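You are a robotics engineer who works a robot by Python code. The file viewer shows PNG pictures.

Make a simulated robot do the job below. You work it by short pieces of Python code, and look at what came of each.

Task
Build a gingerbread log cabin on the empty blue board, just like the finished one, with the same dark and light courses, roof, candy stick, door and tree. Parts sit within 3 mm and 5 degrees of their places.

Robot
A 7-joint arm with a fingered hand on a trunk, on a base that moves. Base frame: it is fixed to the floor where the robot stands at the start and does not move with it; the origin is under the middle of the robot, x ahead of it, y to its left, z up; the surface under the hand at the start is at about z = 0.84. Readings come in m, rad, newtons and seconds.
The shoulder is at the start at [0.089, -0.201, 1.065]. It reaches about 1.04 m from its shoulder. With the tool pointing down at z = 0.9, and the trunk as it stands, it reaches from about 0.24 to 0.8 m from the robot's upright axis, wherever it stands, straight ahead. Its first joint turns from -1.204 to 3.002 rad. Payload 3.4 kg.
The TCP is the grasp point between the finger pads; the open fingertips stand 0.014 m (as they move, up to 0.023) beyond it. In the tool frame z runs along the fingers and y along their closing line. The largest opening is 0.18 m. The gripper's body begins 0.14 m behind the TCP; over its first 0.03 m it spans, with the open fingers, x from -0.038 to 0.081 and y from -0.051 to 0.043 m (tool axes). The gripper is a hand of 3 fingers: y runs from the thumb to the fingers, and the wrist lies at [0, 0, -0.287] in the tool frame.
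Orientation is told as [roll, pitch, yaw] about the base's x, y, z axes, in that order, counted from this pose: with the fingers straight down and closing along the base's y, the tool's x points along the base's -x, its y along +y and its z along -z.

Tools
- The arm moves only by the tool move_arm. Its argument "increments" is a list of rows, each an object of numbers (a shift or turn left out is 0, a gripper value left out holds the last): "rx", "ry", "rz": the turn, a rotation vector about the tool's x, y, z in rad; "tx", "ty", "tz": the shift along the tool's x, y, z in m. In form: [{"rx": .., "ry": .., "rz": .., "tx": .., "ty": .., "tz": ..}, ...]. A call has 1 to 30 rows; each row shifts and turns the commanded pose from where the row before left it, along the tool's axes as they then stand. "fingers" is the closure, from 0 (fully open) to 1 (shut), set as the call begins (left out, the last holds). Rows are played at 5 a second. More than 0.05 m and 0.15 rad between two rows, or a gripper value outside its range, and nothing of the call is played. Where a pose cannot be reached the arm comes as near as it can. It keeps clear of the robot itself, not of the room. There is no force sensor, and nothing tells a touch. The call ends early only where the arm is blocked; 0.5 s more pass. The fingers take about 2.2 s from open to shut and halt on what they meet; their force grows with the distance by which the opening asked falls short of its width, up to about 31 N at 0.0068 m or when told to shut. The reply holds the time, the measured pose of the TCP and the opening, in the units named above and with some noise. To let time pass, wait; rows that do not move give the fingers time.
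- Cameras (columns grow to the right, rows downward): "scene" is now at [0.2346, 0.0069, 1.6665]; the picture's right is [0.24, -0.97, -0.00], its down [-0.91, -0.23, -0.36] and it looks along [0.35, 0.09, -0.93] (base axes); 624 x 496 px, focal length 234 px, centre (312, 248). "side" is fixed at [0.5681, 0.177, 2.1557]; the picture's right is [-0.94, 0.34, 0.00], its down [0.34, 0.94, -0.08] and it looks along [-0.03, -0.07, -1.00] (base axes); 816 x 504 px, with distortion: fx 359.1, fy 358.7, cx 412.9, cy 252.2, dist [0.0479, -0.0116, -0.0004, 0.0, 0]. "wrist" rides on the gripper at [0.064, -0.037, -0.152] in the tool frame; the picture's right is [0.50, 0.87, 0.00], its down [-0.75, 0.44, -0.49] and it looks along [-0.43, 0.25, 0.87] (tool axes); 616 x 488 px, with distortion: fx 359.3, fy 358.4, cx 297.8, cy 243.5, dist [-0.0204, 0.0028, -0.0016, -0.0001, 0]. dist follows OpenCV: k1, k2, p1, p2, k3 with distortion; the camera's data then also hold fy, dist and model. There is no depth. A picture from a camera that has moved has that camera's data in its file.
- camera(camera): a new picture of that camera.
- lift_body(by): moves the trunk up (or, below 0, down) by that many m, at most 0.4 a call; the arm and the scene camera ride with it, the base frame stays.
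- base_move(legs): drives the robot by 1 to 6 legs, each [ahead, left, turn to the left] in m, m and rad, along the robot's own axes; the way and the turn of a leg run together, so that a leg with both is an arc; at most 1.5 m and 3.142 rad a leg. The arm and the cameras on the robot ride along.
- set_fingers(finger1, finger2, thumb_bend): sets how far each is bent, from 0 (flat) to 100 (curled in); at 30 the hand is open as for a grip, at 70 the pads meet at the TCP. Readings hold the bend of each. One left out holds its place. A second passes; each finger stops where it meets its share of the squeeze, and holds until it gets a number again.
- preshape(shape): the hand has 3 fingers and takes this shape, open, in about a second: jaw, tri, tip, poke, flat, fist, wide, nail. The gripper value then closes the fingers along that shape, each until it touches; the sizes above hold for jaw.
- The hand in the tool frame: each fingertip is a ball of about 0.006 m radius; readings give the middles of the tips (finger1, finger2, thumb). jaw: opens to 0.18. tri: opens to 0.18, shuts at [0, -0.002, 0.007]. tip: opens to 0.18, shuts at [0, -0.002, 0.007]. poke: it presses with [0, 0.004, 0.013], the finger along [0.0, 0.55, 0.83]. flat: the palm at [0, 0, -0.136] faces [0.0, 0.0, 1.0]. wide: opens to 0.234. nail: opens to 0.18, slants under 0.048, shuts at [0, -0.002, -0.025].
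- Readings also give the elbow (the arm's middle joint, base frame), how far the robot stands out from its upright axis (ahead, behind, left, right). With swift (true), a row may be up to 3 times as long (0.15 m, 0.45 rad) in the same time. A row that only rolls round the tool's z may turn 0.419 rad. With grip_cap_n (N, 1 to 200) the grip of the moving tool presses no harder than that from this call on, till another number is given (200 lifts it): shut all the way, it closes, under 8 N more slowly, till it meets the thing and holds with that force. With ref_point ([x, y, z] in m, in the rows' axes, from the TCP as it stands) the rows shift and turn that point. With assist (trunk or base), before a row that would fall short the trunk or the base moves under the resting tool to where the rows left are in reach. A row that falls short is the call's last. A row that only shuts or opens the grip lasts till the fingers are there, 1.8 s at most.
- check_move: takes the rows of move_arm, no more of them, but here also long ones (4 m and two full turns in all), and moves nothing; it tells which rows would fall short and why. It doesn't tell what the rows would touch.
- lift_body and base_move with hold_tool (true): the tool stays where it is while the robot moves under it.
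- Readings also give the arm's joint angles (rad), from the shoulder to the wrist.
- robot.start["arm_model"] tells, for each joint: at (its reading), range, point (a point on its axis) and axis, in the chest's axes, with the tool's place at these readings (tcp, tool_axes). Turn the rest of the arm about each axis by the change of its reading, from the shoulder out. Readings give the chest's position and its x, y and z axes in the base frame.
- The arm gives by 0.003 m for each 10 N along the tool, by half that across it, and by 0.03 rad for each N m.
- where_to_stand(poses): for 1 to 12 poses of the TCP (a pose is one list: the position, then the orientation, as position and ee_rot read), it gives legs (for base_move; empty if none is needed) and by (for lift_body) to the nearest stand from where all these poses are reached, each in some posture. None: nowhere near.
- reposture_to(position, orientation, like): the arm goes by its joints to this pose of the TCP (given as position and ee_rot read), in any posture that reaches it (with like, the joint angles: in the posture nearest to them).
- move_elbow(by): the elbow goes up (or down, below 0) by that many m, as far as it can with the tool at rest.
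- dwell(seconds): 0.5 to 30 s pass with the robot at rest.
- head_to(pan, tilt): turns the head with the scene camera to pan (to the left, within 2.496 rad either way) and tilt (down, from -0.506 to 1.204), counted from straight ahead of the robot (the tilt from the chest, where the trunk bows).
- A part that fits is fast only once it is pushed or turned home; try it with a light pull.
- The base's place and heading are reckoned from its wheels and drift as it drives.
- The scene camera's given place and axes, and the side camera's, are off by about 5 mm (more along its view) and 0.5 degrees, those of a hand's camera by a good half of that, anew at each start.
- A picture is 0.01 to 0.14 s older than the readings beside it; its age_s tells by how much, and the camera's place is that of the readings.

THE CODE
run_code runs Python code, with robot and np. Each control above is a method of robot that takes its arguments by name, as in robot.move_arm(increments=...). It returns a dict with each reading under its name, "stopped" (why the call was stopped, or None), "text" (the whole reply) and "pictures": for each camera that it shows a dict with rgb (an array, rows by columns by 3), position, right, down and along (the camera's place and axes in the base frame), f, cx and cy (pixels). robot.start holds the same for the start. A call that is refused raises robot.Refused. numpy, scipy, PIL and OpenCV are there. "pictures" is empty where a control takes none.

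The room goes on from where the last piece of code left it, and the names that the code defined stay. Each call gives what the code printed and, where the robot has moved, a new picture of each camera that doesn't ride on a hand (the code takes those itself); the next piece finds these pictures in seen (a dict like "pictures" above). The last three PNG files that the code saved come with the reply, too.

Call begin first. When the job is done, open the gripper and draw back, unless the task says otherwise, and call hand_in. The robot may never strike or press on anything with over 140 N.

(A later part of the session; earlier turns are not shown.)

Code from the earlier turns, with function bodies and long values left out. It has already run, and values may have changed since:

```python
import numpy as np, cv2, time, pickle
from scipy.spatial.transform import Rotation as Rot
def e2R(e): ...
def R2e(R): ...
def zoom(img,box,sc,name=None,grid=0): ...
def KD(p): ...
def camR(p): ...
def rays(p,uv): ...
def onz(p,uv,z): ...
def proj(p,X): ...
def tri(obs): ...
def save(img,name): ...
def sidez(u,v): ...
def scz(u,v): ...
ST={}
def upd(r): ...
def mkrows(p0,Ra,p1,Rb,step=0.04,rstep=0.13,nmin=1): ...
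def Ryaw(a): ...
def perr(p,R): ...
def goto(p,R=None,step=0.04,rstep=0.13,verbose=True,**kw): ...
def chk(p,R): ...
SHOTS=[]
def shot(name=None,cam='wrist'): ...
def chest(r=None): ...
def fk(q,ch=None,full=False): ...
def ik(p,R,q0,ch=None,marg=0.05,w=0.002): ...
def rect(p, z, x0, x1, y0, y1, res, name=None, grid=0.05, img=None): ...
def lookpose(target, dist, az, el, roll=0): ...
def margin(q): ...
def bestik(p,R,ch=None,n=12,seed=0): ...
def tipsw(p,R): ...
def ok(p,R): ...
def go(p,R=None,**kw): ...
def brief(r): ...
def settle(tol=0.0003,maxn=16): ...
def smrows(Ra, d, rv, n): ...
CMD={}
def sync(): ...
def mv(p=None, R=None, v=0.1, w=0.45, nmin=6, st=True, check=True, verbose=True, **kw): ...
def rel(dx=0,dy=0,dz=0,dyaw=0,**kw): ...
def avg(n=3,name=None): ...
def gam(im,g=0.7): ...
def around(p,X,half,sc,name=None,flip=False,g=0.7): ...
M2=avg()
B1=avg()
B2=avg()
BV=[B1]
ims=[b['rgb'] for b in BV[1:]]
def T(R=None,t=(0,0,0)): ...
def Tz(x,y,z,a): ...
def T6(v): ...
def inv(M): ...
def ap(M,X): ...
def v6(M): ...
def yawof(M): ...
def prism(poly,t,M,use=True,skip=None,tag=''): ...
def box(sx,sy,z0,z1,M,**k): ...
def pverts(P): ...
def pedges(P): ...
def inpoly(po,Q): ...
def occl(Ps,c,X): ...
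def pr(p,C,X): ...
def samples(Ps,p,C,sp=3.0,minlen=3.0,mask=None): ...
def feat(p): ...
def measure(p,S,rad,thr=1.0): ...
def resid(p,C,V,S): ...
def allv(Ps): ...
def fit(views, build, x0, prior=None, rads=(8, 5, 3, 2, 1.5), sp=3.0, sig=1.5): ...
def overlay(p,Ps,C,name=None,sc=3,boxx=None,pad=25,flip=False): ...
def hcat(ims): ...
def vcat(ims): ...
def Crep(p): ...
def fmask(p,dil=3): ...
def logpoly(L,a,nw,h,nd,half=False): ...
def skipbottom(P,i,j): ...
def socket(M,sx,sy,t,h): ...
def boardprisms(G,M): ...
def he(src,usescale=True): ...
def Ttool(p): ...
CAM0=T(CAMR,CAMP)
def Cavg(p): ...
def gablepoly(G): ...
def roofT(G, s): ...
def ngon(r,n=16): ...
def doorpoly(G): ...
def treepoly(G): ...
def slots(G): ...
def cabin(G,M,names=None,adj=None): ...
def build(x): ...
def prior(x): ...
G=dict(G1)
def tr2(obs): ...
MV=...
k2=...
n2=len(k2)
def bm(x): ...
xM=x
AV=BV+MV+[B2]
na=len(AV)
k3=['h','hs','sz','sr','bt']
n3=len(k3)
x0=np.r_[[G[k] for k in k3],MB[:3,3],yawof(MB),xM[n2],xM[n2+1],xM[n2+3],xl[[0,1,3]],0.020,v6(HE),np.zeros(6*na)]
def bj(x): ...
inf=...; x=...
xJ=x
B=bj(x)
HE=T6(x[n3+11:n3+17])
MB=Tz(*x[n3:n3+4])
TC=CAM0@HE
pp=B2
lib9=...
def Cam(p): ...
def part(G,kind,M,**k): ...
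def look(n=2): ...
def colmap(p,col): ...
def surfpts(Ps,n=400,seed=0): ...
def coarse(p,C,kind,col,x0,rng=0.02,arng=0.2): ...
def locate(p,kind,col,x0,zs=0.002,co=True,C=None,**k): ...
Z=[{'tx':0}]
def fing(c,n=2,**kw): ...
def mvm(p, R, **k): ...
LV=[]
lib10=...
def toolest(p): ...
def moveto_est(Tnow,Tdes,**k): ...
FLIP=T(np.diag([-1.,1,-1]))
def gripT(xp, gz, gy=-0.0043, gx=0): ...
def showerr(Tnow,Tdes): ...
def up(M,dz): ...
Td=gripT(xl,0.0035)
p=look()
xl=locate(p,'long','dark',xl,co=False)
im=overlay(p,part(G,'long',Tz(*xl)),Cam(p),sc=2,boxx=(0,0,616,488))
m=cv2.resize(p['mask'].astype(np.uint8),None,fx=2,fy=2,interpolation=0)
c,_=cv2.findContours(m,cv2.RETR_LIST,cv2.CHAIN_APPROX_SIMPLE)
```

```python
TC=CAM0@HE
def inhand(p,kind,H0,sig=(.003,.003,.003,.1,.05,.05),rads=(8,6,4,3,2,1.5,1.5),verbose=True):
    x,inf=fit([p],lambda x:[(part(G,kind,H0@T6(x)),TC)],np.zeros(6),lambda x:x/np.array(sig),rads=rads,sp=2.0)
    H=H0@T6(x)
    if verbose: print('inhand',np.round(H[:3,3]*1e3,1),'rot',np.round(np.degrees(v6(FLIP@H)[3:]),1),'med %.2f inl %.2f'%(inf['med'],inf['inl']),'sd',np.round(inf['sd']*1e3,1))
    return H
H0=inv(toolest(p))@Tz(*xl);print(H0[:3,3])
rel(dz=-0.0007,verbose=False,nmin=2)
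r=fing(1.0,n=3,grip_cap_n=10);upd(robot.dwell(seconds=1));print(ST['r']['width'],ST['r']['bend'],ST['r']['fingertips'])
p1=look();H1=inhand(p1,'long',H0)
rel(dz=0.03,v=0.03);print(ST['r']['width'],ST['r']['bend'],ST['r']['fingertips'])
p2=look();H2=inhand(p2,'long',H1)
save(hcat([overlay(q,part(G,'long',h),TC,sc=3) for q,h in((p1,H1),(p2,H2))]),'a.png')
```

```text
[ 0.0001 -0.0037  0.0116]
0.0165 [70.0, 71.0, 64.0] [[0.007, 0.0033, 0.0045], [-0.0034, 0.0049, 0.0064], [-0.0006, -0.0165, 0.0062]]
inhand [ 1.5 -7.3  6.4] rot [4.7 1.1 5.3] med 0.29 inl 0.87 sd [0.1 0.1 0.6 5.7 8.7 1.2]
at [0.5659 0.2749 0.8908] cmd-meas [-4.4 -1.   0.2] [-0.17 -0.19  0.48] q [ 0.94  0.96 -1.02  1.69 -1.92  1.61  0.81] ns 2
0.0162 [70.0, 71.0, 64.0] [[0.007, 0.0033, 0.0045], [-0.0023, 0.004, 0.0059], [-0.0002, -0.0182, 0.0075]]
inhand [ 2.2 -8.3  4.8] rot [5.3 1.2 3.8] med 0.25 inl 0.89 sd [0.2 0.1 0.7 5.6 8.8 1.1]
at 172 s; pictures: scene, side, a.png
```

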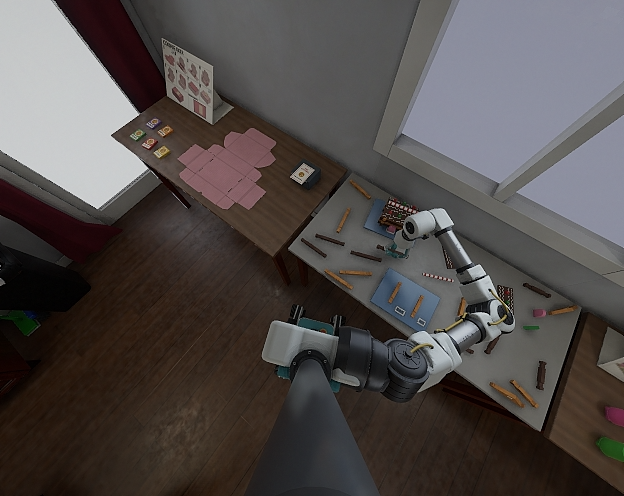

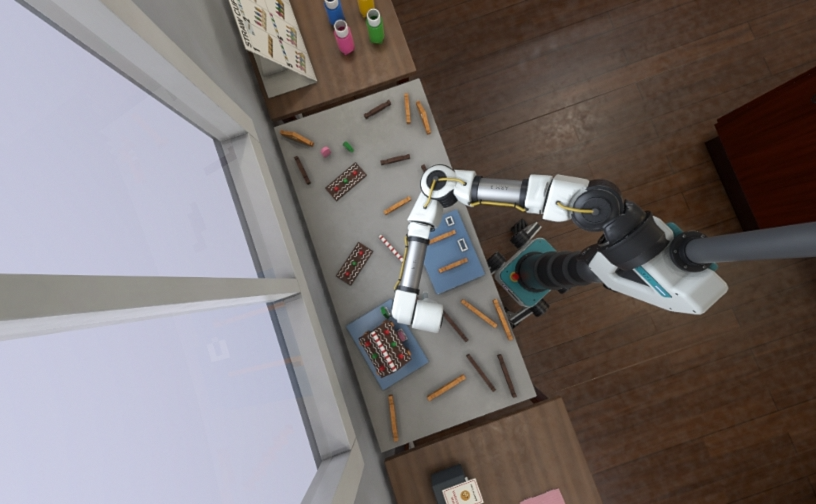

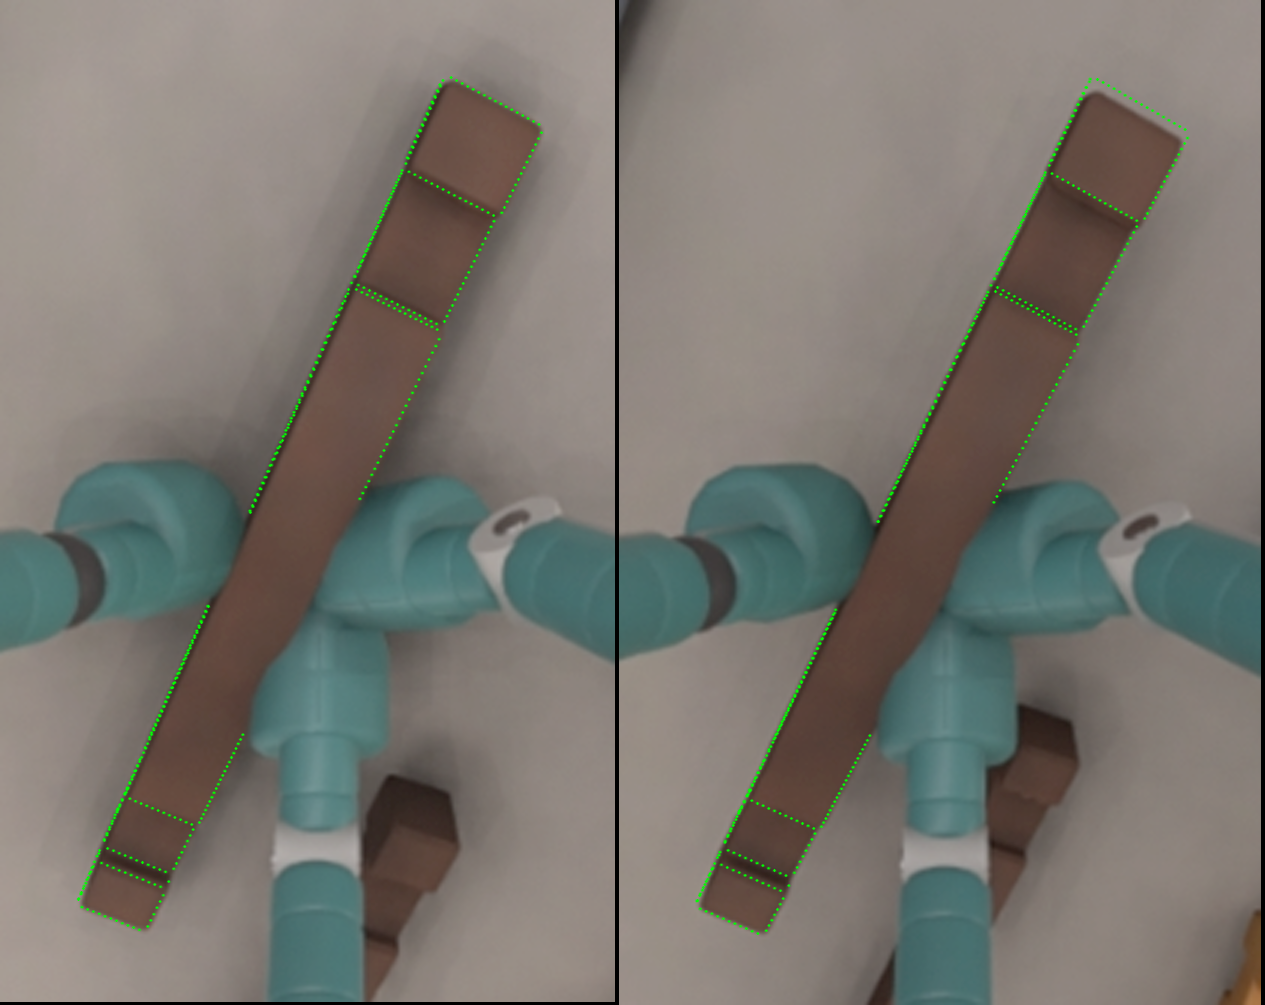

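```python
lib11=r'''
from scipy.spatial import cKDTree
def prune(S,dmin=3.5):
    n=len(S['uv'])
    if n==0: return S
    keep=np.ones(n,bool);t=cKDTree(S['uv']);eid=S['ia']*100000+S['ib']
    pairs=t.query_pairs(dmin+1.0,output_type='ndarray')
    if len(pairs):
        i,j=pairs.T;dn=abs(((S['uv'][i]-S['uv'][j])*S['n'][i]).sum(1))
        m=(eid[i]!=eid[j])&(abs((S['n'][i]*S['n'][j]).sum(1))>0.9)&(dn<dmin)&(dn>0.25)&(np.linalg.norm(S['X'][i]-S['X'][j],axis=1)>0.0018)
        i,j=i[m],j[m];same=S['pid'][i]==S['pid'][j]
        keep[i[~(S['sil'][i]&~S['sil'][j]&same)]]=False;keep[j[~(S['sil'][j]&~S['sil'][i]&same)]]=False
    S={k:v[keep] for k,v in S.items()};_,iv,c=np.unique(eid[keep],return_inverse=True,return_counts=True);S['bw']=np.minimum(1,np.sqrt(10./c[iv]))
    return S
def fit(views,build,x0,prior=None,rads=(8,5,3,2,1.5),sp=3.0,sig=1.0):
    x=np.array(x0,float)
    for rad in rads:
        B=build(x);SS=[measure(p,prune(samples(Ps,p,C,sp,mask=p.get('mask'))),rad) for p,(Ps,C) in zip(views,B)]
        def f(x):
            B=build(x);out=[];cache={}
            for p,(Ps,C),S in zip(views,B,SS):
                if id(Ps) not in cache: cache[id(Ps)]=allv(Ps)
                out.append(resid(p,C,cache[id(Ps)],S))
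            return np.concatenate(out)
        w1=np.concatenate([S['w'] for S in SS]);w0=w1*np.concatenate([S.get('bw',np.zeros(0))*np.where(S['sil'],1,0.5) for S in SS]);cs=max(0.5,rad/3)
        r=f(x);J=np.array([(f(x+1e-5*e)-r)/1e-5 for e in np.eye(len(x))]).T
        if prior is not None:
            rp=prior(x);Jp=np.array([(prior(x+1e-5*e)-rp)/1e-5 for e in np.eye(len(x))]).T
        else: rp=np.zeros(0);Jp=np.zeros((0,len(x)))
        dx=np.zeros(len(x));sg=sig*max(1,rad/2)
        for it in range(8):
            rr=r+J@dx;w=w0/(1+(rr/(cs*(3 if it==0 else 1)))**2)/sg**2
            A=J.T@(J*w[:,None])+Jp.T@Jp+1e-3*np.eye(len(x));dx=-np.linalg.solve(A,J.T@(w*r)+Jp.T@rp)
        x=x+dx
    rr=r+J@dx;g=w1>0.3
    info=dict(SS=SS,n=int(g.sum()),N=len(g),med=float(np.median(abs(rr[g]))) if g.any() else 9,inl=float((g&(abs(rr)<0.8)).sum()/max(1,len(g))),sd=np.sqrt(np.diag(np.linalg.inv(A))),rr=rr)
    return x,info
def inhand(p,kind,H0,sig=(.003,.003,.002,.07,.03,.07),rads=(10,8,6,4,3,2,1.5,1.5),verbose=True):
    x,inf=fit([p],lambda x:[(part(G,kind,H0@T6(x)),TC)],np.zeros(6),lambda x:x/np.array(sig),rads=rads,sp=2.0)
    H=H0@T6(x)
    if verbose: print('inhand',np.round(H[:3,3]*1e3,1),'rot',np.round(np.degrees(v6(FLIP@H)[3:]),1),'med %.2f inl %.2f'%(inf['med'],inf['inl']),'sd',np.round(inf['sd']*1e3,1))
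    return H
def hand(): r=ST['r'];print('  hand',r['width'],r['bend'],np.round(np.array(r['fingertips'])*1e3,1).tolist())
def wait(s=0.5): return upd(robot.dwell(seconds=s))
'''
open('lib11.py','w').write(lib11); exec(lib11)
H1=inhand(p1,'long',H0);H2=inhand(p2,'long',H0)
rel(dz=-0.0295,v=0.02);fing(0.7,n=3);wait()
p=look();xl=locate(p,'long','dark',xl);Td=gripT(xl,0.003);showerr(toolest(p),Td);moveto_est(toolest(p),Td,v=0.01)
p=look();xl=locate(p,'long','dark',xl,co=False);showerr(toolest(p),gripT(xl,0.003));H0=inv(toolest(p))@Tz(*xl);print(H0[:3,3])
ims=[]
for c in [0.84,0.87,0.89,0.91]:
    fing(c,n=3);wait(1);print(c);hand();q=look();H=inhand(q,'long',H0);ims.append(overlay(q,part(G,'long',H),TC,sc=2.5))
save(hcat(ims),'a.png')
```

```text
inhand [ 1.5 -6.8  9.1] rot [ 2.8 -1.3  5.2] med 0.14 inl 0.86 sd [ 0.1  0.1  0.7  7.6 11.2  1.6]
inhand [ 1.2 -7.5  9.2] rot [ 3.1 -1.7  3.5] med 0.11 inl 0.86 sd [ 0.1  0.1  0.6  7.4 11.1  1.6]
at [0.564  0.2747 0.8602] cmd-meas [-2.5 -0.8  1.3] [-0.17 -0.19  0.48] q [ 0.91  0.95 -1.04  1.67 -1.95  1.56  0.8 ] ns 2
locate long [0.5721 0.2748 0.8494] yaw 105.5 score 0.81 med 0.24 inl 0.93 n 314
  err mm [ 4.5 -0.5 -1.4] deg [-0.19 -0.    3.63]
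at [0.5691 0.2739 0.8593] cmd-meas [-3.1 -0.6  0.8] [-0.15 -0.27  0.55] q [ 0.91  0.94 -1.05  1.65 -1.95  1.55  0.73] ns 3
locate long [0.5718 0.2747 0.8499] yaw 105.5 score 0.00 med 0.32 inl 0.91 n 355
  err mm [-0.8 -0.2  0.9] deg [-0.04 -0.02 -0.02]
[ 0.     -0.0034  0.0091]
0.84
  hand 0.0296 [64.0, 64.0, 63.0] [[17.9, 10.3, 6.9], [-17.8, 9.0, 7.5], [0.4, -21.2, 6.6]]
inhand [ 0.4 -4.9 10.4] rot [ 0.6 -1.4 -1. ] med 0.14 inl 0.92 sd [0.1 0.1 0.5 6.2 8.7 1.8]
0.87
  hand 0.0199 [66.0, 67.0, 65.0] [[11.6, 6.8, 6.8], [-12.6, 6.5, 7.7], [0.0, -17.8, 7.1]]
inhand [ 0.5 -5.5 10.3] rot [ 0.6 -1.2 -0.5] med 0.14 inl 0.91 sd [0.1 0.1 0.5 6.3 8.9 1.8]
0.89
  hand 0.0198 [67.0, 66.0, 65.0] [[11.9, 7.9, 6.9], [-12.5, 8.6, 7.8], [0.1, -18.0, 7.4]]
inhand [ 0.6 -5.2 10.3] rot [ 0.1 -1.3 -0.1] med 0.14 inl 0.91 sd [0.1 0.1 0.5 6.2 8.7 1.8]
0.91
  hand 0.0174 [68.0, 69.0, 65.0] [[8.5, 7.4, 5.6], [-6.1, 5.9, 6.1], [0.5, -16.5, 7.0]]
inhand [ 0.4 -5.7 10. ] rot [ 1.3 -1.3 -1.3] med 0.15 inl 0.90 sd [0.1 0.1 0.5 6.3 8.9 1.8]
at 190 s; pictures: scene, side
```

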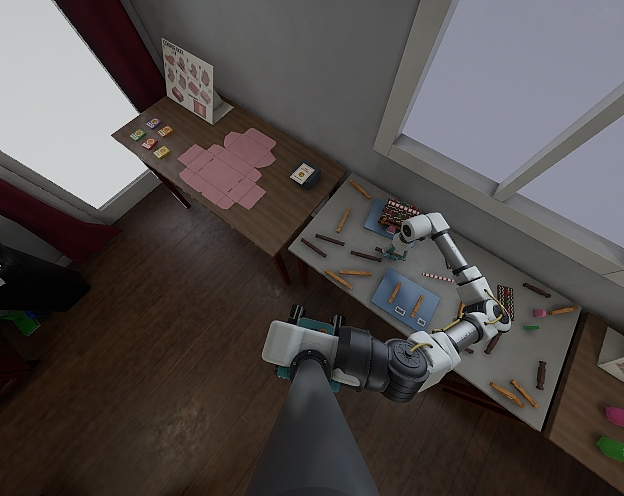

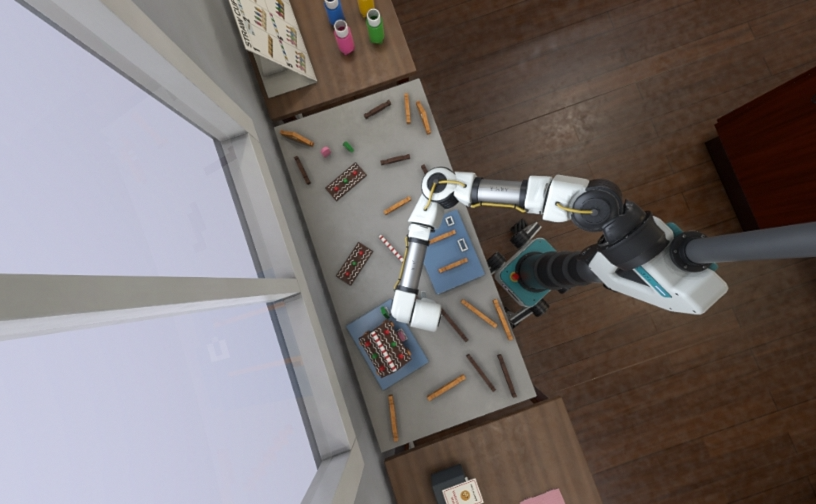

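```python
fing(0.75,n=3);wait()
p=look();xl=locate(p,'long','dark',xl,co=False);showerr(toolest(p),gripT(xl,0.003,gy=-0.0055));H0=inv(toolest(p))@Tz(*xl);print(H0[:3,3])
fing(0.83,n=2);wait();hand();fing(0.88,n=3);wait(1);hand();q=look();H=inhand(q,'long',H0)
rel(dz=0.03,v=0.03);hand();q2=look();H=inhand(q2,'long',H0)
wait(5);hand();q3=look();H=inhand(q3,'long',H0)
save(hcat([overlay(k,part(G,'long',H),TC,sc=2) for k in(q,q3)]),'a.png')
```

```text
locate long [0.5739 0.2738 0.8499] yaw 104.9 score 0.00 med 0.33 inl 0.90 n 370
  err mm [ 0.8 -0.7  1.7] deg [-0.04 -0.02 -0.66]
[ 0.0009 -0.0061  0.0083]
  hand 0.0312 [63.0, 63.0, 63.0] [[17.8, 10.4, 7.4], [-19.4, 10.7, 6.2], [-0.2, -20.7, 7.0]]
  hand 0.0193 [66.0, 66.0, 65.0] [[12.9, 7.4, 7.1], [-12.8, 8.0, 7.6], [0.1, -16.8, 6.5]]
inhand [ 0.6 -4.8 10.1] rot [ 0.6 -1.2 -0.1] med 0.14 inl 0.89 sd [0.1 0.1 0.5 6.3 8.8 1.8]
at [0.5682 0.2732 0.8895] cmd-meas [-2.2  0.1  0.6] [-0.15 -0.27  0.55] q [ 0.95  0.96 -1.03  1.68 -1.92  1.61  0.74] ns 2
  hand 0.0193 [66.0, 66.0, 66.0] [[14.5, 8.0, 6.9], [-12.8, 8.0, 7.6], [0.1, -16.8, 6.5]]
inhand [ 0.6 -4.7 10.9] rot [ 1.5 -1.2 -0.4] med 0.16 inl 0.90 sd [0.1 0.1 0.5 6.3 8.8 1.8]
  hand 0.0193 [66.0, 66.0, 66.0] [[14.5, 8.0, 6.9], [-12.8, 8.0, 7.6], [0.1, -16.8, 6.5]]
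inhand [ 0.6 -4.7 10.9] rot [ 1.5 -1.2 -0.4] med 0.15 inl 0.90 sd [0.1 0.1 0.5 6.3 8.9 1.8]
at 204 s; pictures: scene, side, a.png
```

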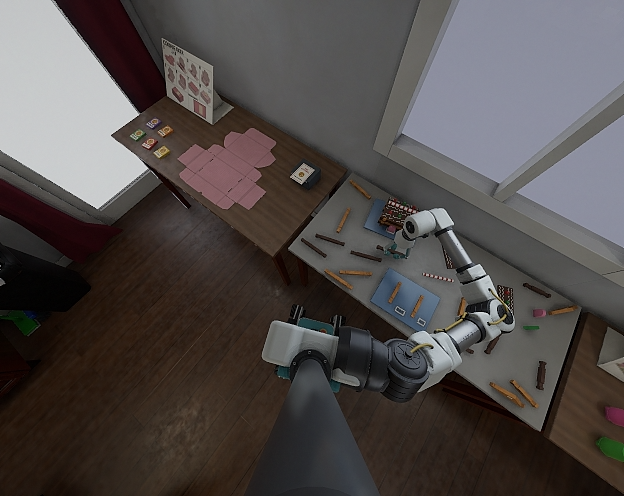

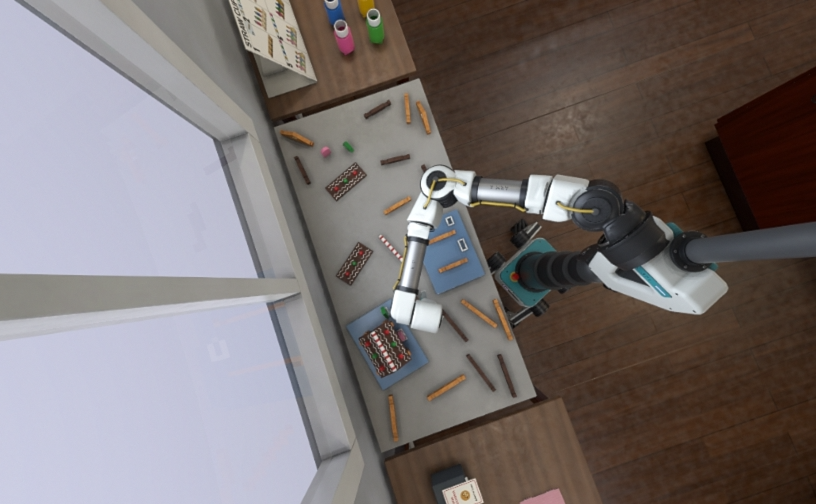

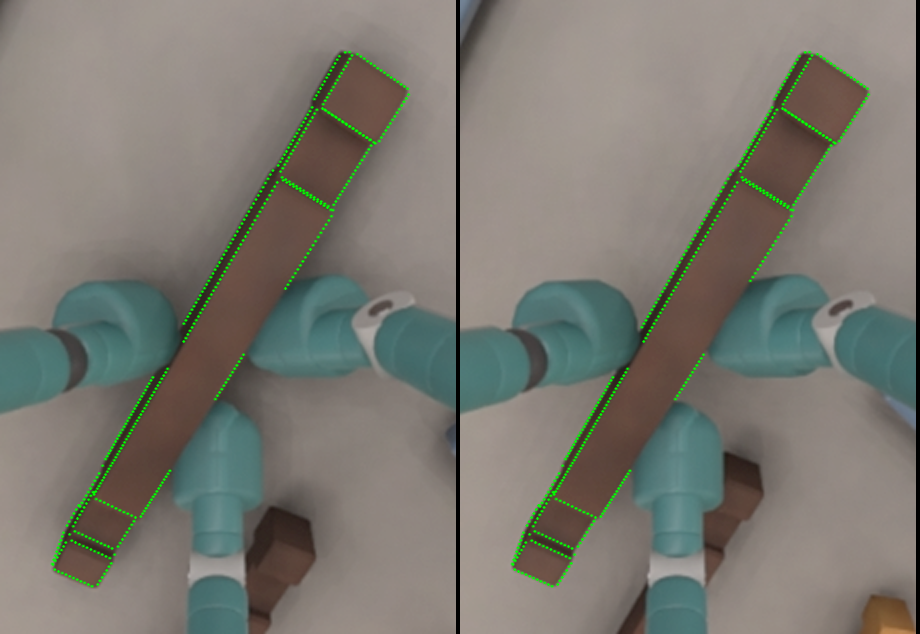

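```python
lib12=r'''
RAD=dict(long=0.001,short=0.001,gable=0.0008,sill=0.001,board=0.002,sock=0.0018,roof=0.001,door=0.0005,tree=0.0003)
def samples(Ps,p,C,sp=3.0,minlen=3.0,mask=None):
    ia=[];ib=[];fr=[];off=[];sil=[];pid=[];ro=[];base=0;c=C[:3,3];VV=[]
    for k,P in enumerate(Ps):
        V=pverts(P);VV.append(V)
        if P['use']:
            uv=pr(p,C,V);Rm=P['M'][:3,:3];n=len(P['poly']);rr=RAD.get(P['tag'],0)
            for i,j,n1,n2 in pedges(P):
                if P['skip'] is not None and P['skip'](P,i,j): continue
                N1=Rm@n1;N2=Rm@n2;vw=c-(V[i]+V[j])/2;vw/=np.linalg.norm(vw);f1=N1@vw;f2=N2@vw
                if f1<=0 and f2<=0: continue
                s=(f1*f2<0)
                if not s and n1@n2>0.6: continue
                convex=not(j-i==n and n1[0]*n2[2]-n1[2]*n2[0]<0)
                if s and not convex: continue
                L=np.linalg.norm(uv[i]-uv[j])
                if L<minlen or L>3000: continue
                o=N1+N2
                if s:
                    m_=np.cross(vw,V[j]-V[i]);m_/=np.linalg.norm(m_);m_*=np.sign(m_@o)
                else: m_=o/np.linalg.norm(o)
                d=rr*(m_-o/(1+n1@n2)) if convex else np.zeros(3)
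                e0=min(2.0,L/2-0.5);m=max(1,int((L-2*e0)/(sp*P.get('sp',1))));f=(np.arange(m)+.5)/m;f=(e0+f*(L-2*e0))/L
                ia+=[base+i]*m;ib+=[base+j]*m;fr+=list(f);off+=[o]*m;sil+=[s]*m;pid+=[k]*m;ro+=[d]*m
        base+=len(V)
    V=np.vstack(VV);ia=np.array(ia,int);ib=np.array(ib,int);fr=np.array(fr);off=np.array(off).reshape(-1,3);ro=np.array(ro).reshape(-1,3);sil=np.array(sil,bool);pid=np.array(pid,int)
    X=V[ia]+(V[ib]-V[ia])*fr[:,None];uv=pr(p,C,X+ro);H,W=p['rgb'].shape[:2]
    okk=(uv[:,0]>6)&(uv[:,0]<W-7)&(uv[:,1]>6)&(uv[:,1]<H-7)&(((X-c)@C[:3,2])>0.03)
    if mask is not None: okk&=~mask[np.clip(np.round(uv[:,1]).astype(int),0,H-1),np.clip(np.round(uv[:,0]).astype(int),0,W-1)]
    m=np.where(okk)[0];tc=c-X[m];tc/=np.linalg.norm(tc,axis=1)[:,None]
    m=m[~occl(Ps,c,X[m]+off[m]*0.00008+tc*0.0008)]
    e=V[ib[m]]-V[ia[m]];e/=np.linalg.norm(e,axis=1)[:,None];Y=X[m]+ro[m]
    tg=pr(p,C,Y+e*1e-4)-uv[m];tg/=np.linalg.norm(tg,axis=1)[:,None];nn=np.c_[-tg[:,1],tg[:,0]]
    sg=np.sign(((pr(p,C,Y+off[m]*1e-4)-uv[m])*nn).sum(1));nn*=np.where(sg==0,1,sg)[:,None]
    return dict(ia=ia[m],ib=ib[m],fr=fr[m],uv=uv[m],n=nn,sil=sil[m],pid=pid[m],X=X[m],ro=ro[m])
def resid(p,C,V,S):
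    X=V[S['ia']]+(V[S['ib']]-V[S['ia']])*S['fr'][:,None]+S['ro']
    return ((pr(p,C,X)-S['m'])*S['n']).sum(1)
'''
open('lib12.py','w').write(lib12); exec(lib12)
FV=[s for s in SHOTS if s['id']>=LV[0]['id'] and s['id']<p1['id'] and 'mask' in s];print(len(FV))
k4=['Ll','w','nw','hl','nl','Ls','hs','nd'];n4=len(k4);AV2=FV+[B2,B1,BV[2],BV[4]];nv=len(AV2)
for rr in [0,0.0005,0.001,0.0015]:
    RAD.update(long=rr,short=rr,sill=rr)
    x0=np.r_[[G[k] for k in k4],0.5677,0.2755,0.850,np.radians(102.1),0.5323,-0.108,0.850,0.1808,MB[:3,3],yawof(MB),np.zeros(6*nv)]
    def b4(x):
        g=dict(G);g.update(zip(k4,x[:n4]));y=x[n4:];P1=part(g,'long',Tz(*y[:4]));P2=part(g,'short',Tz(*y[4:8]));P3=boardprisms(g,Tz(*y[8:12]))
        return [(P1 if i<len(FV) else P2 if i==len(FV) else P3,Cam(m)@T6(y[12+6*i:18+6*i])) for i,m in enumerate(AV2)]
    x,inf=fit(AV2,b4,x0,lambda x:np.r_[(x[:n4]-x0[:n4])/0.002,x[n4+12:]/np.tile([.0006]*3+[.0015]*3,nv)],rads=(3,2,1.5,1.5),sp=2)
    print(rr,np.round(x[:n4]*1e3,2),x[n4+2],x[n4+6],x[n4+10],'med %.3f inl %.3f'%(inf['med'],inf['inl']),np.mean(np.minimum(inf['rr']**2,1)))
    Gs=G;G=dict(G);G.update(zip(k4,x[:n4]));inhand(q,'long',H0);inhand(q3,'long',H0);G=Gs
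```

```text
6
0 [148.88  13.69  16.47  18.14   4.69 109.38   9.13   4.63] 0.8514496258633593 0.8511935413891661 0.8553830288684842 med 0.134 inl 0.900 0.13399564726908225
inhand [ 0.9 -5.3  7.7] rot [ 0.1 -0.   0.1] med 0.08 inl 0.97 sd [0.1 0.1 0.5 6.2 7.5 1.6]
inhand [ 0.9 -5.2  8.4] rot [ 1.1  0.1 -0.2] med 0.07 inl 0.97 sd [0.1 0.1 0.5 6.2 7.5 1.5]
0.0005 [148.91  13.87  16.4   18.37   4.7  109.52   9.29   4.64] 0.8516072383455243 0.8513148263314403 0.8553938078462423 med 0.153 inl 0.904 0.13766376396029156
inhand [ 0.9 -5.3  7.6] rot [ 0.4 -0.1  0.1] med 0.08 inl 0.97 sd [0.1 0.1 0.5 6.2 7.5 1.6]
inhand [ 0.9 -5.2  8.3] rot [ 1.4 -0.  -0.2] med 0.08 inl 0.98 sd [0.1 0.1 0.5 6.1 7.5 1.5]
0.001 [148.94  14.02  16.37  18.63   4.74 109.63   9.48   4.65] 0.8517520508251653 0.8515098482601297 0.8553949405443233 med 0.187 inl 0.904 0.14882584245460934
inhand [ 0.9 -5.3  7.4] rot [ 0.7 -0.   0.1] med 0.09 inl 0.97 sd [0.1 0.1 0.5 6.2 7.5 1.6]
inhand [ 0.9 -5.2  8.2] rot [ 1.7  0.  -0.2] med 0.09 inl 0.97 sd [0.1 0.1 0.5 6.1 7.6 1.5]
0.0015 [148.96  14.15  16.36  18.9    4.74 109.75   9.68   4.69] 0.8519739957080967 0.8516165281637715 0.8554084228380247 med 0.215 inl 0.910 0.16757610819932692
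inhand [ 0.9 -5.4  7.1] rot [1.  0.1 0.1] med 0.12 inl 1.00 sd [0.1 0.1 0.5 6.1 7.5 1.5]
inhand [ 0.9 -5.2  7.9] rot [ 2.   0.1 -0.2] med 0.12 inl 0.99 sd [0.1 0.1 0.5 6.  7.5 1.5]
at 204 s; pictures: none, as the robot has not moved
```

```python
RAD.update(long=.0005,short=.0005,sill=.0005,gable=.0005,roof=.0007,board=.0015,sock=.0015)
G.update(Ll=.1489,w=.0139,nw=.0164,hl=.0184,nl=.0045,Ls=.1095,hs=.0093,nd=.0046,z0=-0.0005,sz=.1325)
kA=['Ll','w','nw','hl','nl','Ls','a','hs','nd','h','z0','bx0','bx1','by0','by1','dx','dsx','dsy','st','sh','tx','ty','tsx','tsy','Lg','za','xv','zl','Wr','Lr','tr','sr','sL','sz','dw','dh','dt','tt','t0','tz1','t1','t2','tz2','t3','th'];nA=len(kA)
AV3=BV+MV+[B2]+FV;nv=len(AV3)
x0=np.r_[[G[k] for k in kA],MB[:2,3],0.8553,yawof(MB),xJ[n3+4:n3+7],0.5323,-0.108,0.1808,0.5677,0.2755,np.radians(102.1),0.8515,v6(HE),np.zeros(6*nv)]
def bA(x):
    g=dict(G);g.update(zip(kA,x[:nA]));y=x[nA:]
    P1=boardprisms(g,Tz(*y[:4]));P2=cabin(g,Tz(y[4],y[5],y[2],y[6]));P3=part(g,'short',Tz(y[7],y[8],y[13],y[9]));P4=part(g,'long',Tz(y[10],y[11],y[13],y[12]));H=T6(y[14:20])
    return [(P1 if i<7 else P2 if i<10 else P3 if i==10 else P4,Cavg(m)@H@T6(y[20+6*i:26+6*i])) for i,m in enumerate(AV3)]
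t0=time.time()
x,inf=fit(AV3,bA,x0,lambda x:np.r_[(x[:nA]-x0[:nA])/0.001,x[nA+14:nA+20]/np.array([.004]*3+[.007]*3),x[nA+20:]/np.tile([.0006]*3+[.0015]*3,nv)],rads=(3,2,2,1.5,1.5),sp=2.5)
print(time.time()-t0,inf['med'],inf['inl']);print({k:round(float(v)*1e3,2) for k,v in zip(kA,x)});print(x[nA:nA+20]);print(inf['sd'][nA:nA+20])
xA=x;G.update({k:float(v) for k,v in zip(kA,x)});G['dy']=0;HE=T6(x[nA+14:nA+20]);TC=CAM0@HE;MB=Tz(*x[nA:nA+4]);ZL=x[nA+13];G['bt']=MB[2,3]-(ZL-G['hl']/2);print(G['bt'],TC)
B=bA(x);save(hcat([overlay(AV3[i],*B[i],sc=4,flip=True,boxx=(195,175,405,400)) for i in(8,9)]),'a.png')
pickle.dump((G,HE,MB,RAD),open('cal.pkl','wb'))
```

```text
9.886982917785645 0.15216379095226656 0.9487964989059081
{'Ll': 149.15, 'w': 13.96, 'nw': 16.46, 'hl': 18.28, 'nl': 4.69, 'Ls': 109.58, 'a': 36.97, 'hs': 9.78, 'nd': 4.7, 'h': 20.15, 'z0': 0.26, 'bx0': -94.72, 'bx1': 94.21, 'by0': -129.69, 'by1': 129.8, 'dx': -61.03, 'dsx': 23.9, 'dsy': 43.77, 'st': 5.28, 'sh': 8.15, 'tx': -51.99, 'ty': -98.02, 'tsx': 23.84, 'tsy': 31.81, 'Lg': 125.26, 'za': 44.32, 'xv': 55.03, 'zl': 10.99, 'Wr': 65.47, 'Lr': 149.7, 'tr': 6.33, 'sr': 6.81, 'sL': 140.07, 'sz': 133.18, 'dw': 32.04, 'dh': 50.82, 'dt': 11.63, 'tt': 11.9, 't0': 9.51, 'tz1': 13.16, 't1': 23.5, 't2': 10.51, 'tz2': 33.19, 't3': 17.55, 'th': 62.33}
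[ 0.4206  0.1112  0.8532  0.0423  0.736   0.3467  0.1921  0.5323 -0.109   0.181   0.5678  0.2755  1.7808  0.8501  0.0025  0.0016 -0.0047 -0.0033
  0.0013  0.0022]
[0.0003 0.0003 0.001  0.0025 0.0005 0.0006 0.0027 0.0008 0.001  0.0057 0.0004 0.0004 0.0025 0.0011 0.0005 0.0007 0.0009 0.0009 0.0018 0.0019]
0.012236705573525186 [[ 0.4956 -0.7548 -0.4298  0.0661]
 [ 0.8686  0.4297  0.247  -0.0353]
 [-0.0017 -0.4957  0.8685 -0.1569]
 [ 0.      0.      0.      1.    ]]
at 204 s; pictures: a.png
```

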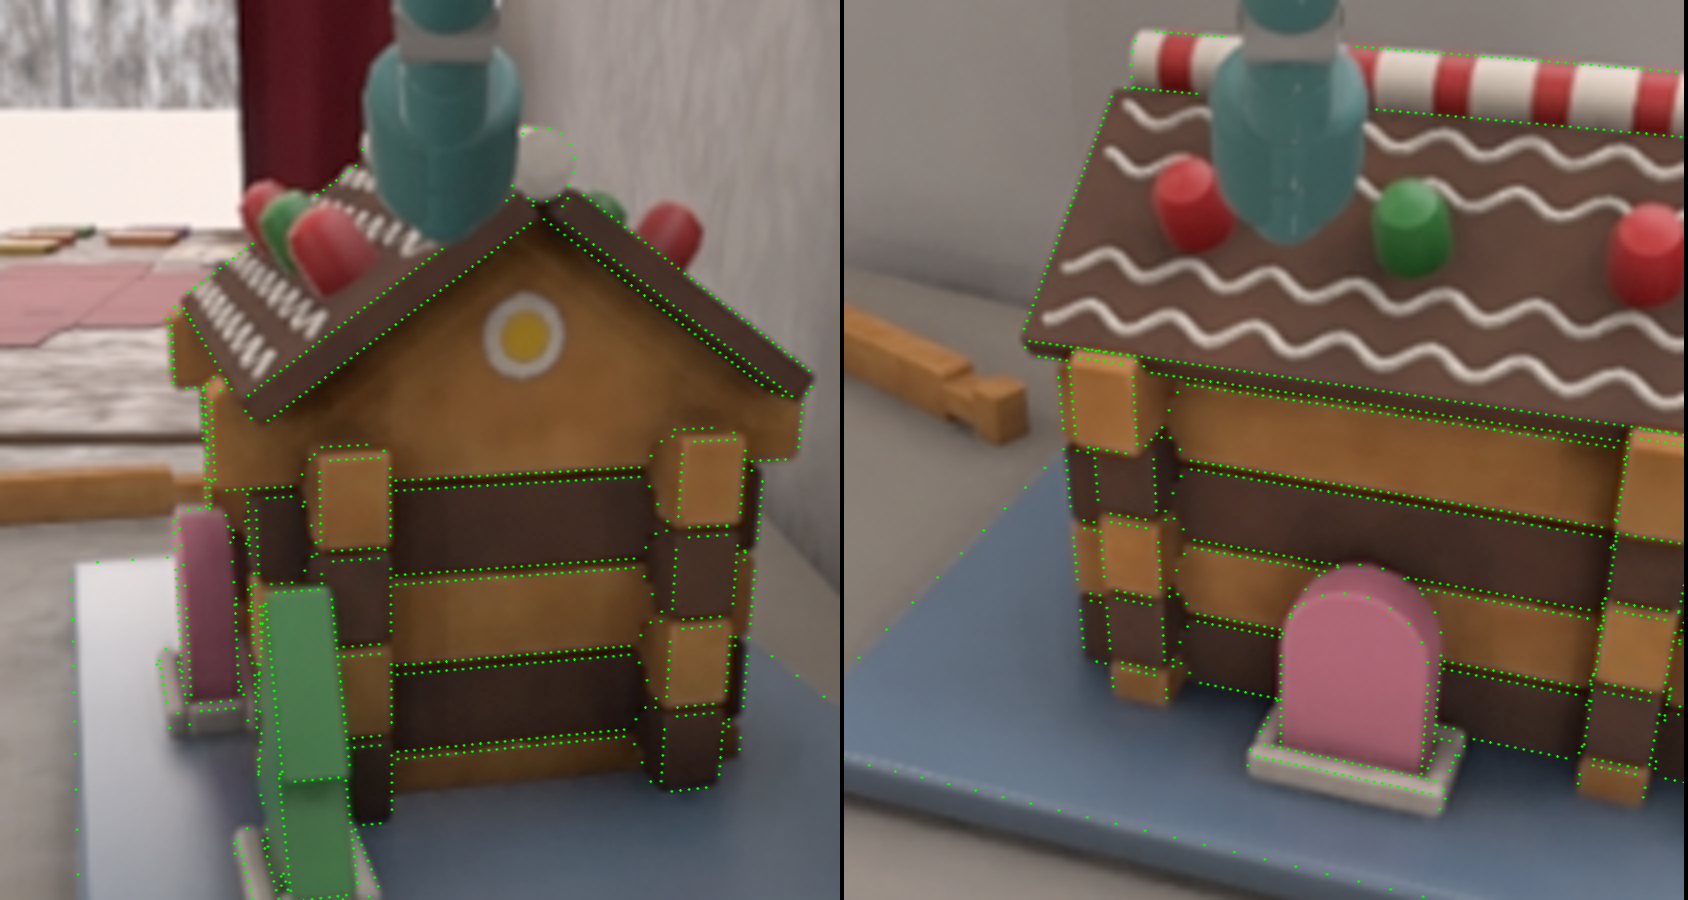

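```python
lib13=r'''
def cabfit(p,held=None,free=(),rads=(6,4,3,2,1.5,1.5),sxy=0.01,hsig=(.002,.002,.001,.04,.015,.04),verbose=True,fsig=(.001,.001,.0004,.01,.004,.015),only=None):
    global MB
    C=Cam(p);Tt=C@inv(TC);SL=slots(G);free=[f for f in free if f in PLACED];nf=len(free)
    A0={n:ADJ.get(n,SL[n][1]) for n in free}
    def adj(x):
        a=dict(ADJ)
        for i,n in enumerate(free): a[n]=A0[n]@T6(x[12+6*i:18+6*i])
        return a
    M0=Tz(*MB[:3,3],yawof(MB))
    def b(x):
        Ps=cabin(G,M0@T6(x[:6]),PLACED,adj(x))
        if only: Ps=[dict(P,use=P['tag'] in only,sp=1) for P in Ps]
        if held: Ps+=[dict(P,col=(255,255,0),use=P['use'] and not only) for P in part(G,held[0],Tt@held[1]@T6(x[6:12]))]
        return [(Ps,C)]
    sg=np.r_[sxy,sxy,.002,.002,.002,.03,hsig,np.tile(fsig,nf)]
    x,inf=fit([p],b,np.zeros(12+6*nf),lambda x:x/sg,rads=rads,sp=2.5)
    M=M0@T6(x[:6]);H=held[1]@T6(x[6:12]) if held else None;a=adj(x)
    out=dict(M=M,H=H,Tt=Tt,adj=a,Ps=b(x)[0][0],C=C,inf=inf,p=p)
    if verbose:
        print('cab',np.round(M[:3,3],4),'yaw %.2f tilt'%np.degrees(yawof(M)),np.round(np.degrees(x[3:5]),2),'med %.2f inl %.2f n %d'%(inf['med'],inf['inl'],inf['n']))
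        if held: print('  H',np.round(H[:3,3]*1e3,1),np.round(np.degrees(v6(FLIP@H)[3:]),1))
        for n in free: print('  ',n,dev(n,a[n]))
    if inf['inl']>0.5 or only: MB=M
    return out
def dev(n,m):
    m0=slots(G)[n][1];return 'off mm %s deg %s'%(np.round((m[:3,3]-m0[:3,3])*1e3,1),np.round(np.degrees(Rot.from_matrix(m[:3,:3]@m0[:3,:3].T).as_rotvec()),1))
def below(n):
    if n[0]=='L': c=int(n[1]);return ['S%dR'%(c-1),'S%dL'%(c-1)] if c else []
    if n[0]=='S': c=int(n[1]);return ['L%dF'%c,'L%dB'%c]
    if n[0]=='G': return ['L3F','L3B']
    if n[0]=='R': return ['GR','GL']
    if n=='stick': return ['RF','RB']
    return []
def target(n,a,pull=0.0004):
    SL=slots(G);m0=SL[n][1];bl=below(n)
    if not bl or n[0] not in 'LSG': return m0
    pts=[ap(inv(m0),ap(a.get(k,SL[k][1]),ap(inv(SL[k][1]),m0[:3,3]*[1,1,0]+SL[k][1][:3,3]))) for k in bl]
    nom=[ap(inv(m0),m0[:3,3]*[1,1,0]+SL[k][1][:3,3]) for k in bl]
    d=[(u-v)[:2] for u,v in zip(pts,nom)];ax=(d[0][0]+d[1][0])/2;sh=lambda v:v-np.clip(v,-pull,pull)
    l0,l1=sh(d[0][1]),sh(d[1][1])
    return m0@Tz(sh(ax),(l0+l1)/2,0,(l1-l0)/(nom[1][0]-nom[0][0]))
def servo(n,H,dz,flip=False,move=True,v=0.03,fit_=None,**k):
    kind=slots(G)[n][0];o=fit_ or cabfit(look(),(kind,H),free=below(n),**k)
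    tg=target(n,o['adj'])@(Tz(0,0,0,np.pi) if flip else np.eye(4));now=inv(o['M'])@o['Tt']@o['H']
    e=now[:3,3]-tg[:3,3];w=Rot.from_matrix(now[:3,:3]@tg[:3,:3].T).as_rotvec();o['e']=e;o['w']=w
    print('  part-target mm',np.round(e*1e3,1),'deg',np.round(np.degrees(w),2))
    if move: moveto_est(o['Tt'],o['M']@up(tg,dz)@inv(o['H']),v=v,verbose=False)
    return o
def ov(o,name='a.png',sc=2,**k): return overlay(o['p'],o['Ps'],o['C'],name,sc=sc,**k)
def above(n,H,dz,flip=False):
    return MB@up(slots(G)[n][1]@(Tz(0,0,0,np.pi) if flip else np.eye(4)),dz)@inv(H)
def mvT(Td,**k): return mvm(Td[:3,3],Td[:3,:3],**k)
'''
open('lib13.py','w').write(lib13); exec(lib13)
PLACED=[];ADJ={}
H=inhand(q3,'long',H0);rel(dz=0.03,st=False,verbose=False)
mvT(above('L0B',H,0.045))
o=servo('L0B',H,0.020,rads=(10,8,6,4,3,2,1.5));H=o['H']
o=servo('L0B',H,0.020,move=False);H=o['H'];ov(o);
```

```text
inhand [ 0.7 -5.  10. ] rot [ 1.4 -0.2 -0.3] med 0.09 inl 0.98 sd [0.1 0.1 0.5 6.2 7.7 1.6]
at [0.4507 0.1148 0.9169] cmd-meas [ 0.2 -0.7  2.3] [ 0.27 -0.27 -0.03] q [ 0.72  1.54 -0.98  2.13 -1.77  1.35  0.94] ns 3
cab [0.4208 0.1109 0.8535] yaw 2.41 tilt [-0.06 -0.01] med 0.19 inl 0.96 n 775
  H [ 0.7 -5.  10.2] [ 1.2 -0.4 -0.4]
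  part-target mm [-0.7  1.1 43.6] deg [-0.28  0.08  0.51]
cab [0.4212 0.1117 0.8527] yaw 2.36 tilt [-0.06 -0.01] med 0.22 inl 0.95 n 832
  H [ 0.8 -5.  10.4] [ 1.1 -0.4 -0.4]
  part-target mm [ 0.1 -0.4 22.3] deg [ 0.14 -0.41  0.02]
at 212 s; pictures: scene, side, a.png
```

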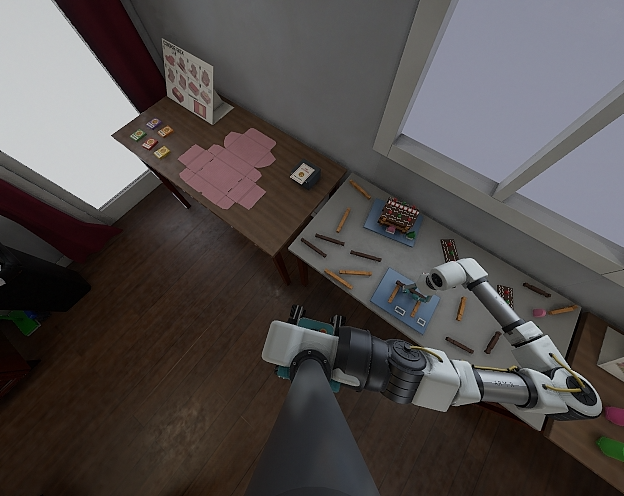

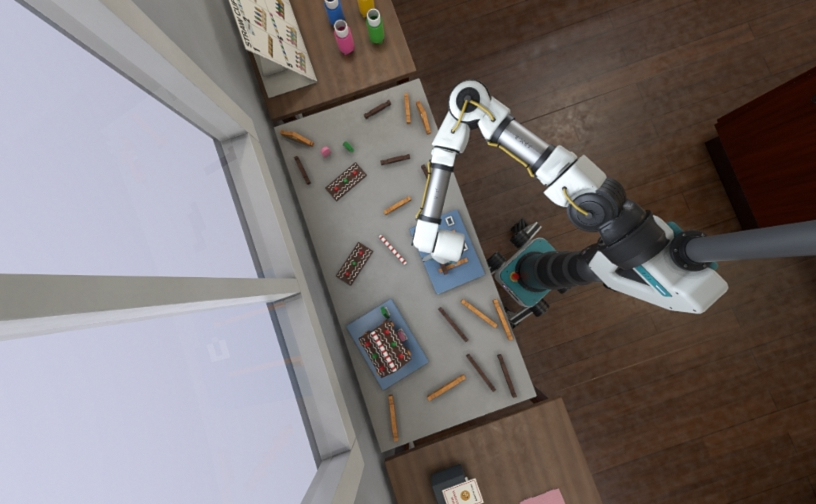

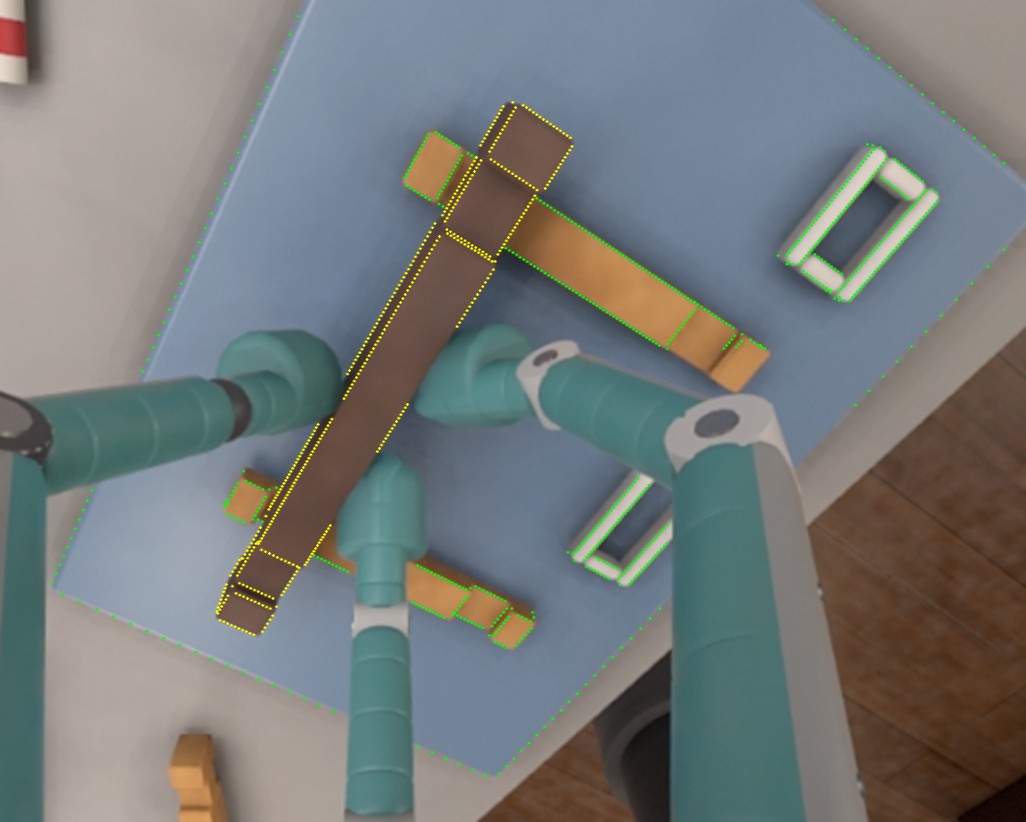

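```python
o=servo('L0B',H,0.011,fit_=o,v=0.015)
o=servo('L0B',o['H'],0.006,v=0.008)
o=servo('L0B',o['H'],0.001,v=0.008)
o=servo('L0B',o['H'],0.001,move=False);H=o['H'];ov(o,sc=3,boxx=(150,30,480,350));hand()
```

```text
part-target mm [ 0.1 -0.4 22.3] deg [ 0.14 -0.41  0.02]
cab [0.4209 0.1114 0.8544] yaw 2.41 tilt [-0.05 -0.02] med 0.25 inl 0.91 n 834
  H [ 0.7 -5.  10.6] [ 0.9 -0.5 -0.4]
  part-target mm [ 0.1 -0.8  9.2] deg [ 0.05 -0.05  0.04]
cab [0.4204 0.1117 0.8536] yaw 2.35 tilt [-0.08 -0.04] med 0.21 inl 0.89 n 806
  H [ 0.8 -4.9 10.7] [ 2.  -0.3 -0.4]
  part-target mm [0.5 1.3 7. ] deg [-0.2   1.05  0.08]
cab [0.4207 0.1123 0.8532] yaw 2.36 tilt [-0.02 -0.06] med 0.22 inl 0.88 n 819
  H [ 0.8 -5.  10.7] [ 1.7 -0.5 -0.3]
  part-target mm [-0.1 -0.2  0.9] deg [ 0.41 -0.2  -0.24]
  hand 0.0189 [66.0, 66.0, 66.0] [[14.5, 8.0, 6.9], [-12.8, 8.0, 7.6], [0.0, -17.4, 8.1]]
at 220 s; pictures: scene, side, a.png
```

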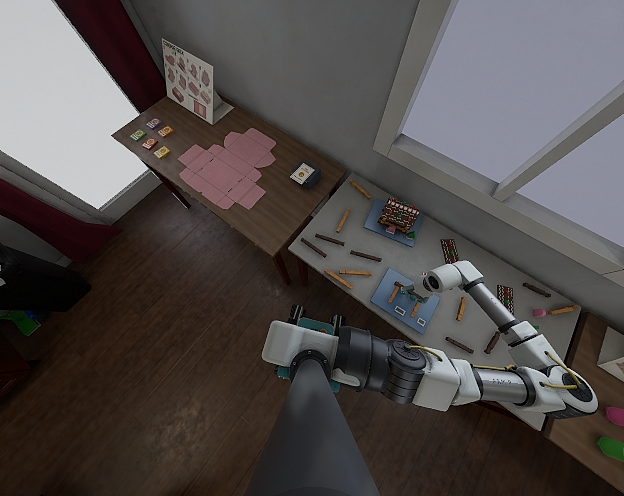

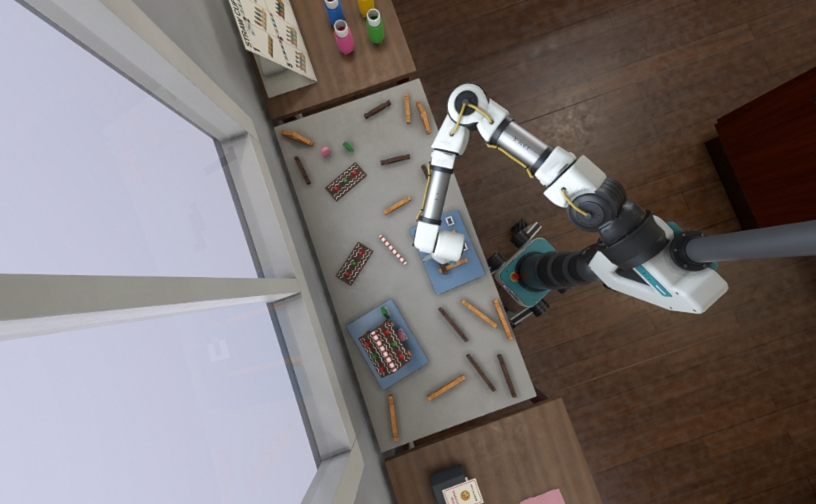

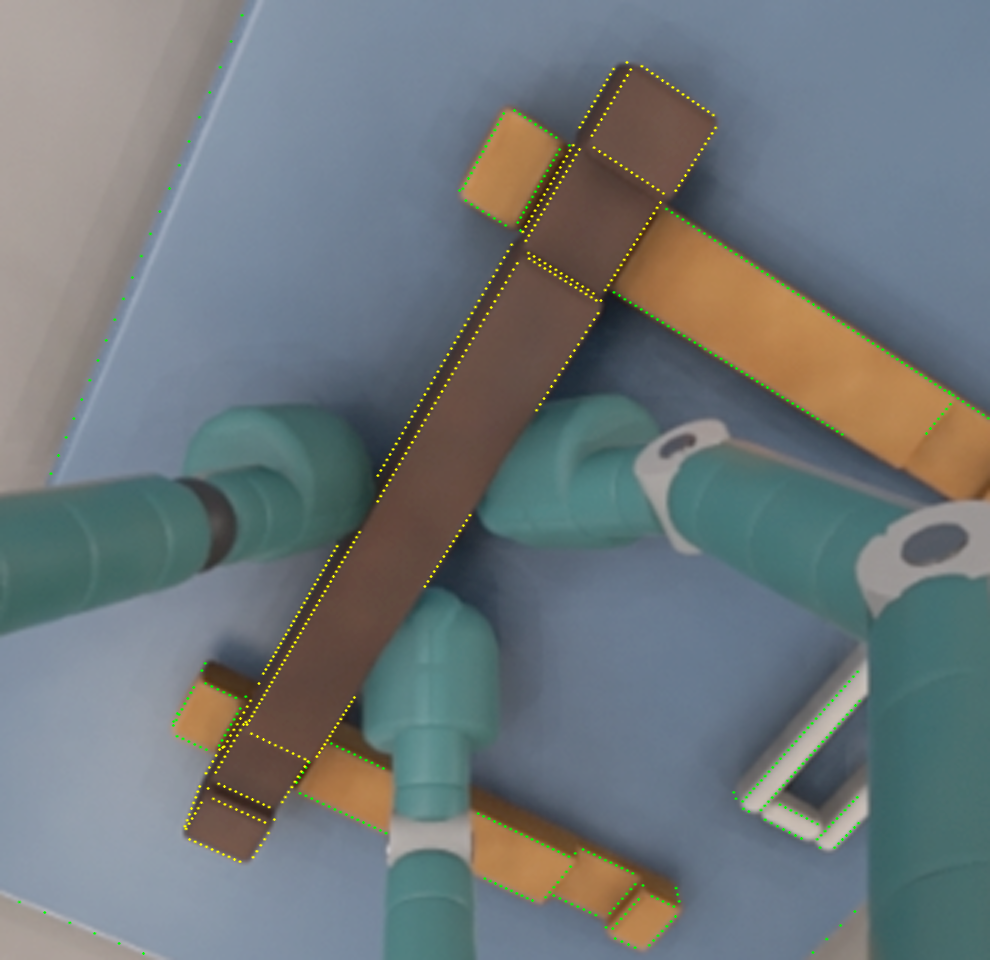

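```python
def release(n,c=0.78,lift=0.05):
    fing(0.84,n=2);fing(c,n=2);wait();PLACED.append(n)
    rel(dz=0.018,v=0.02,st=False,verbose=False);rel(dz=lift-0.018,v=0.05,verbose=False)
    o=cabfit(look(),free=[n]+below(n),fsig=(.0015,.0015,.001,.03,.015,.02));ADJ.update(o['adj']);return o
o=release('L0B');ov(o);
```

```text
cab [0.4205 0.1111 0.8527] yaw 2.32 tilt [-0.04 -0.04] med 0.19 inl 0.97 n 672
   L0B off mm [ 0.  -0.   0.1] deg [ 0.4  0.3 -0.1]
at 227 s; pictures: scene, side, a.png
```

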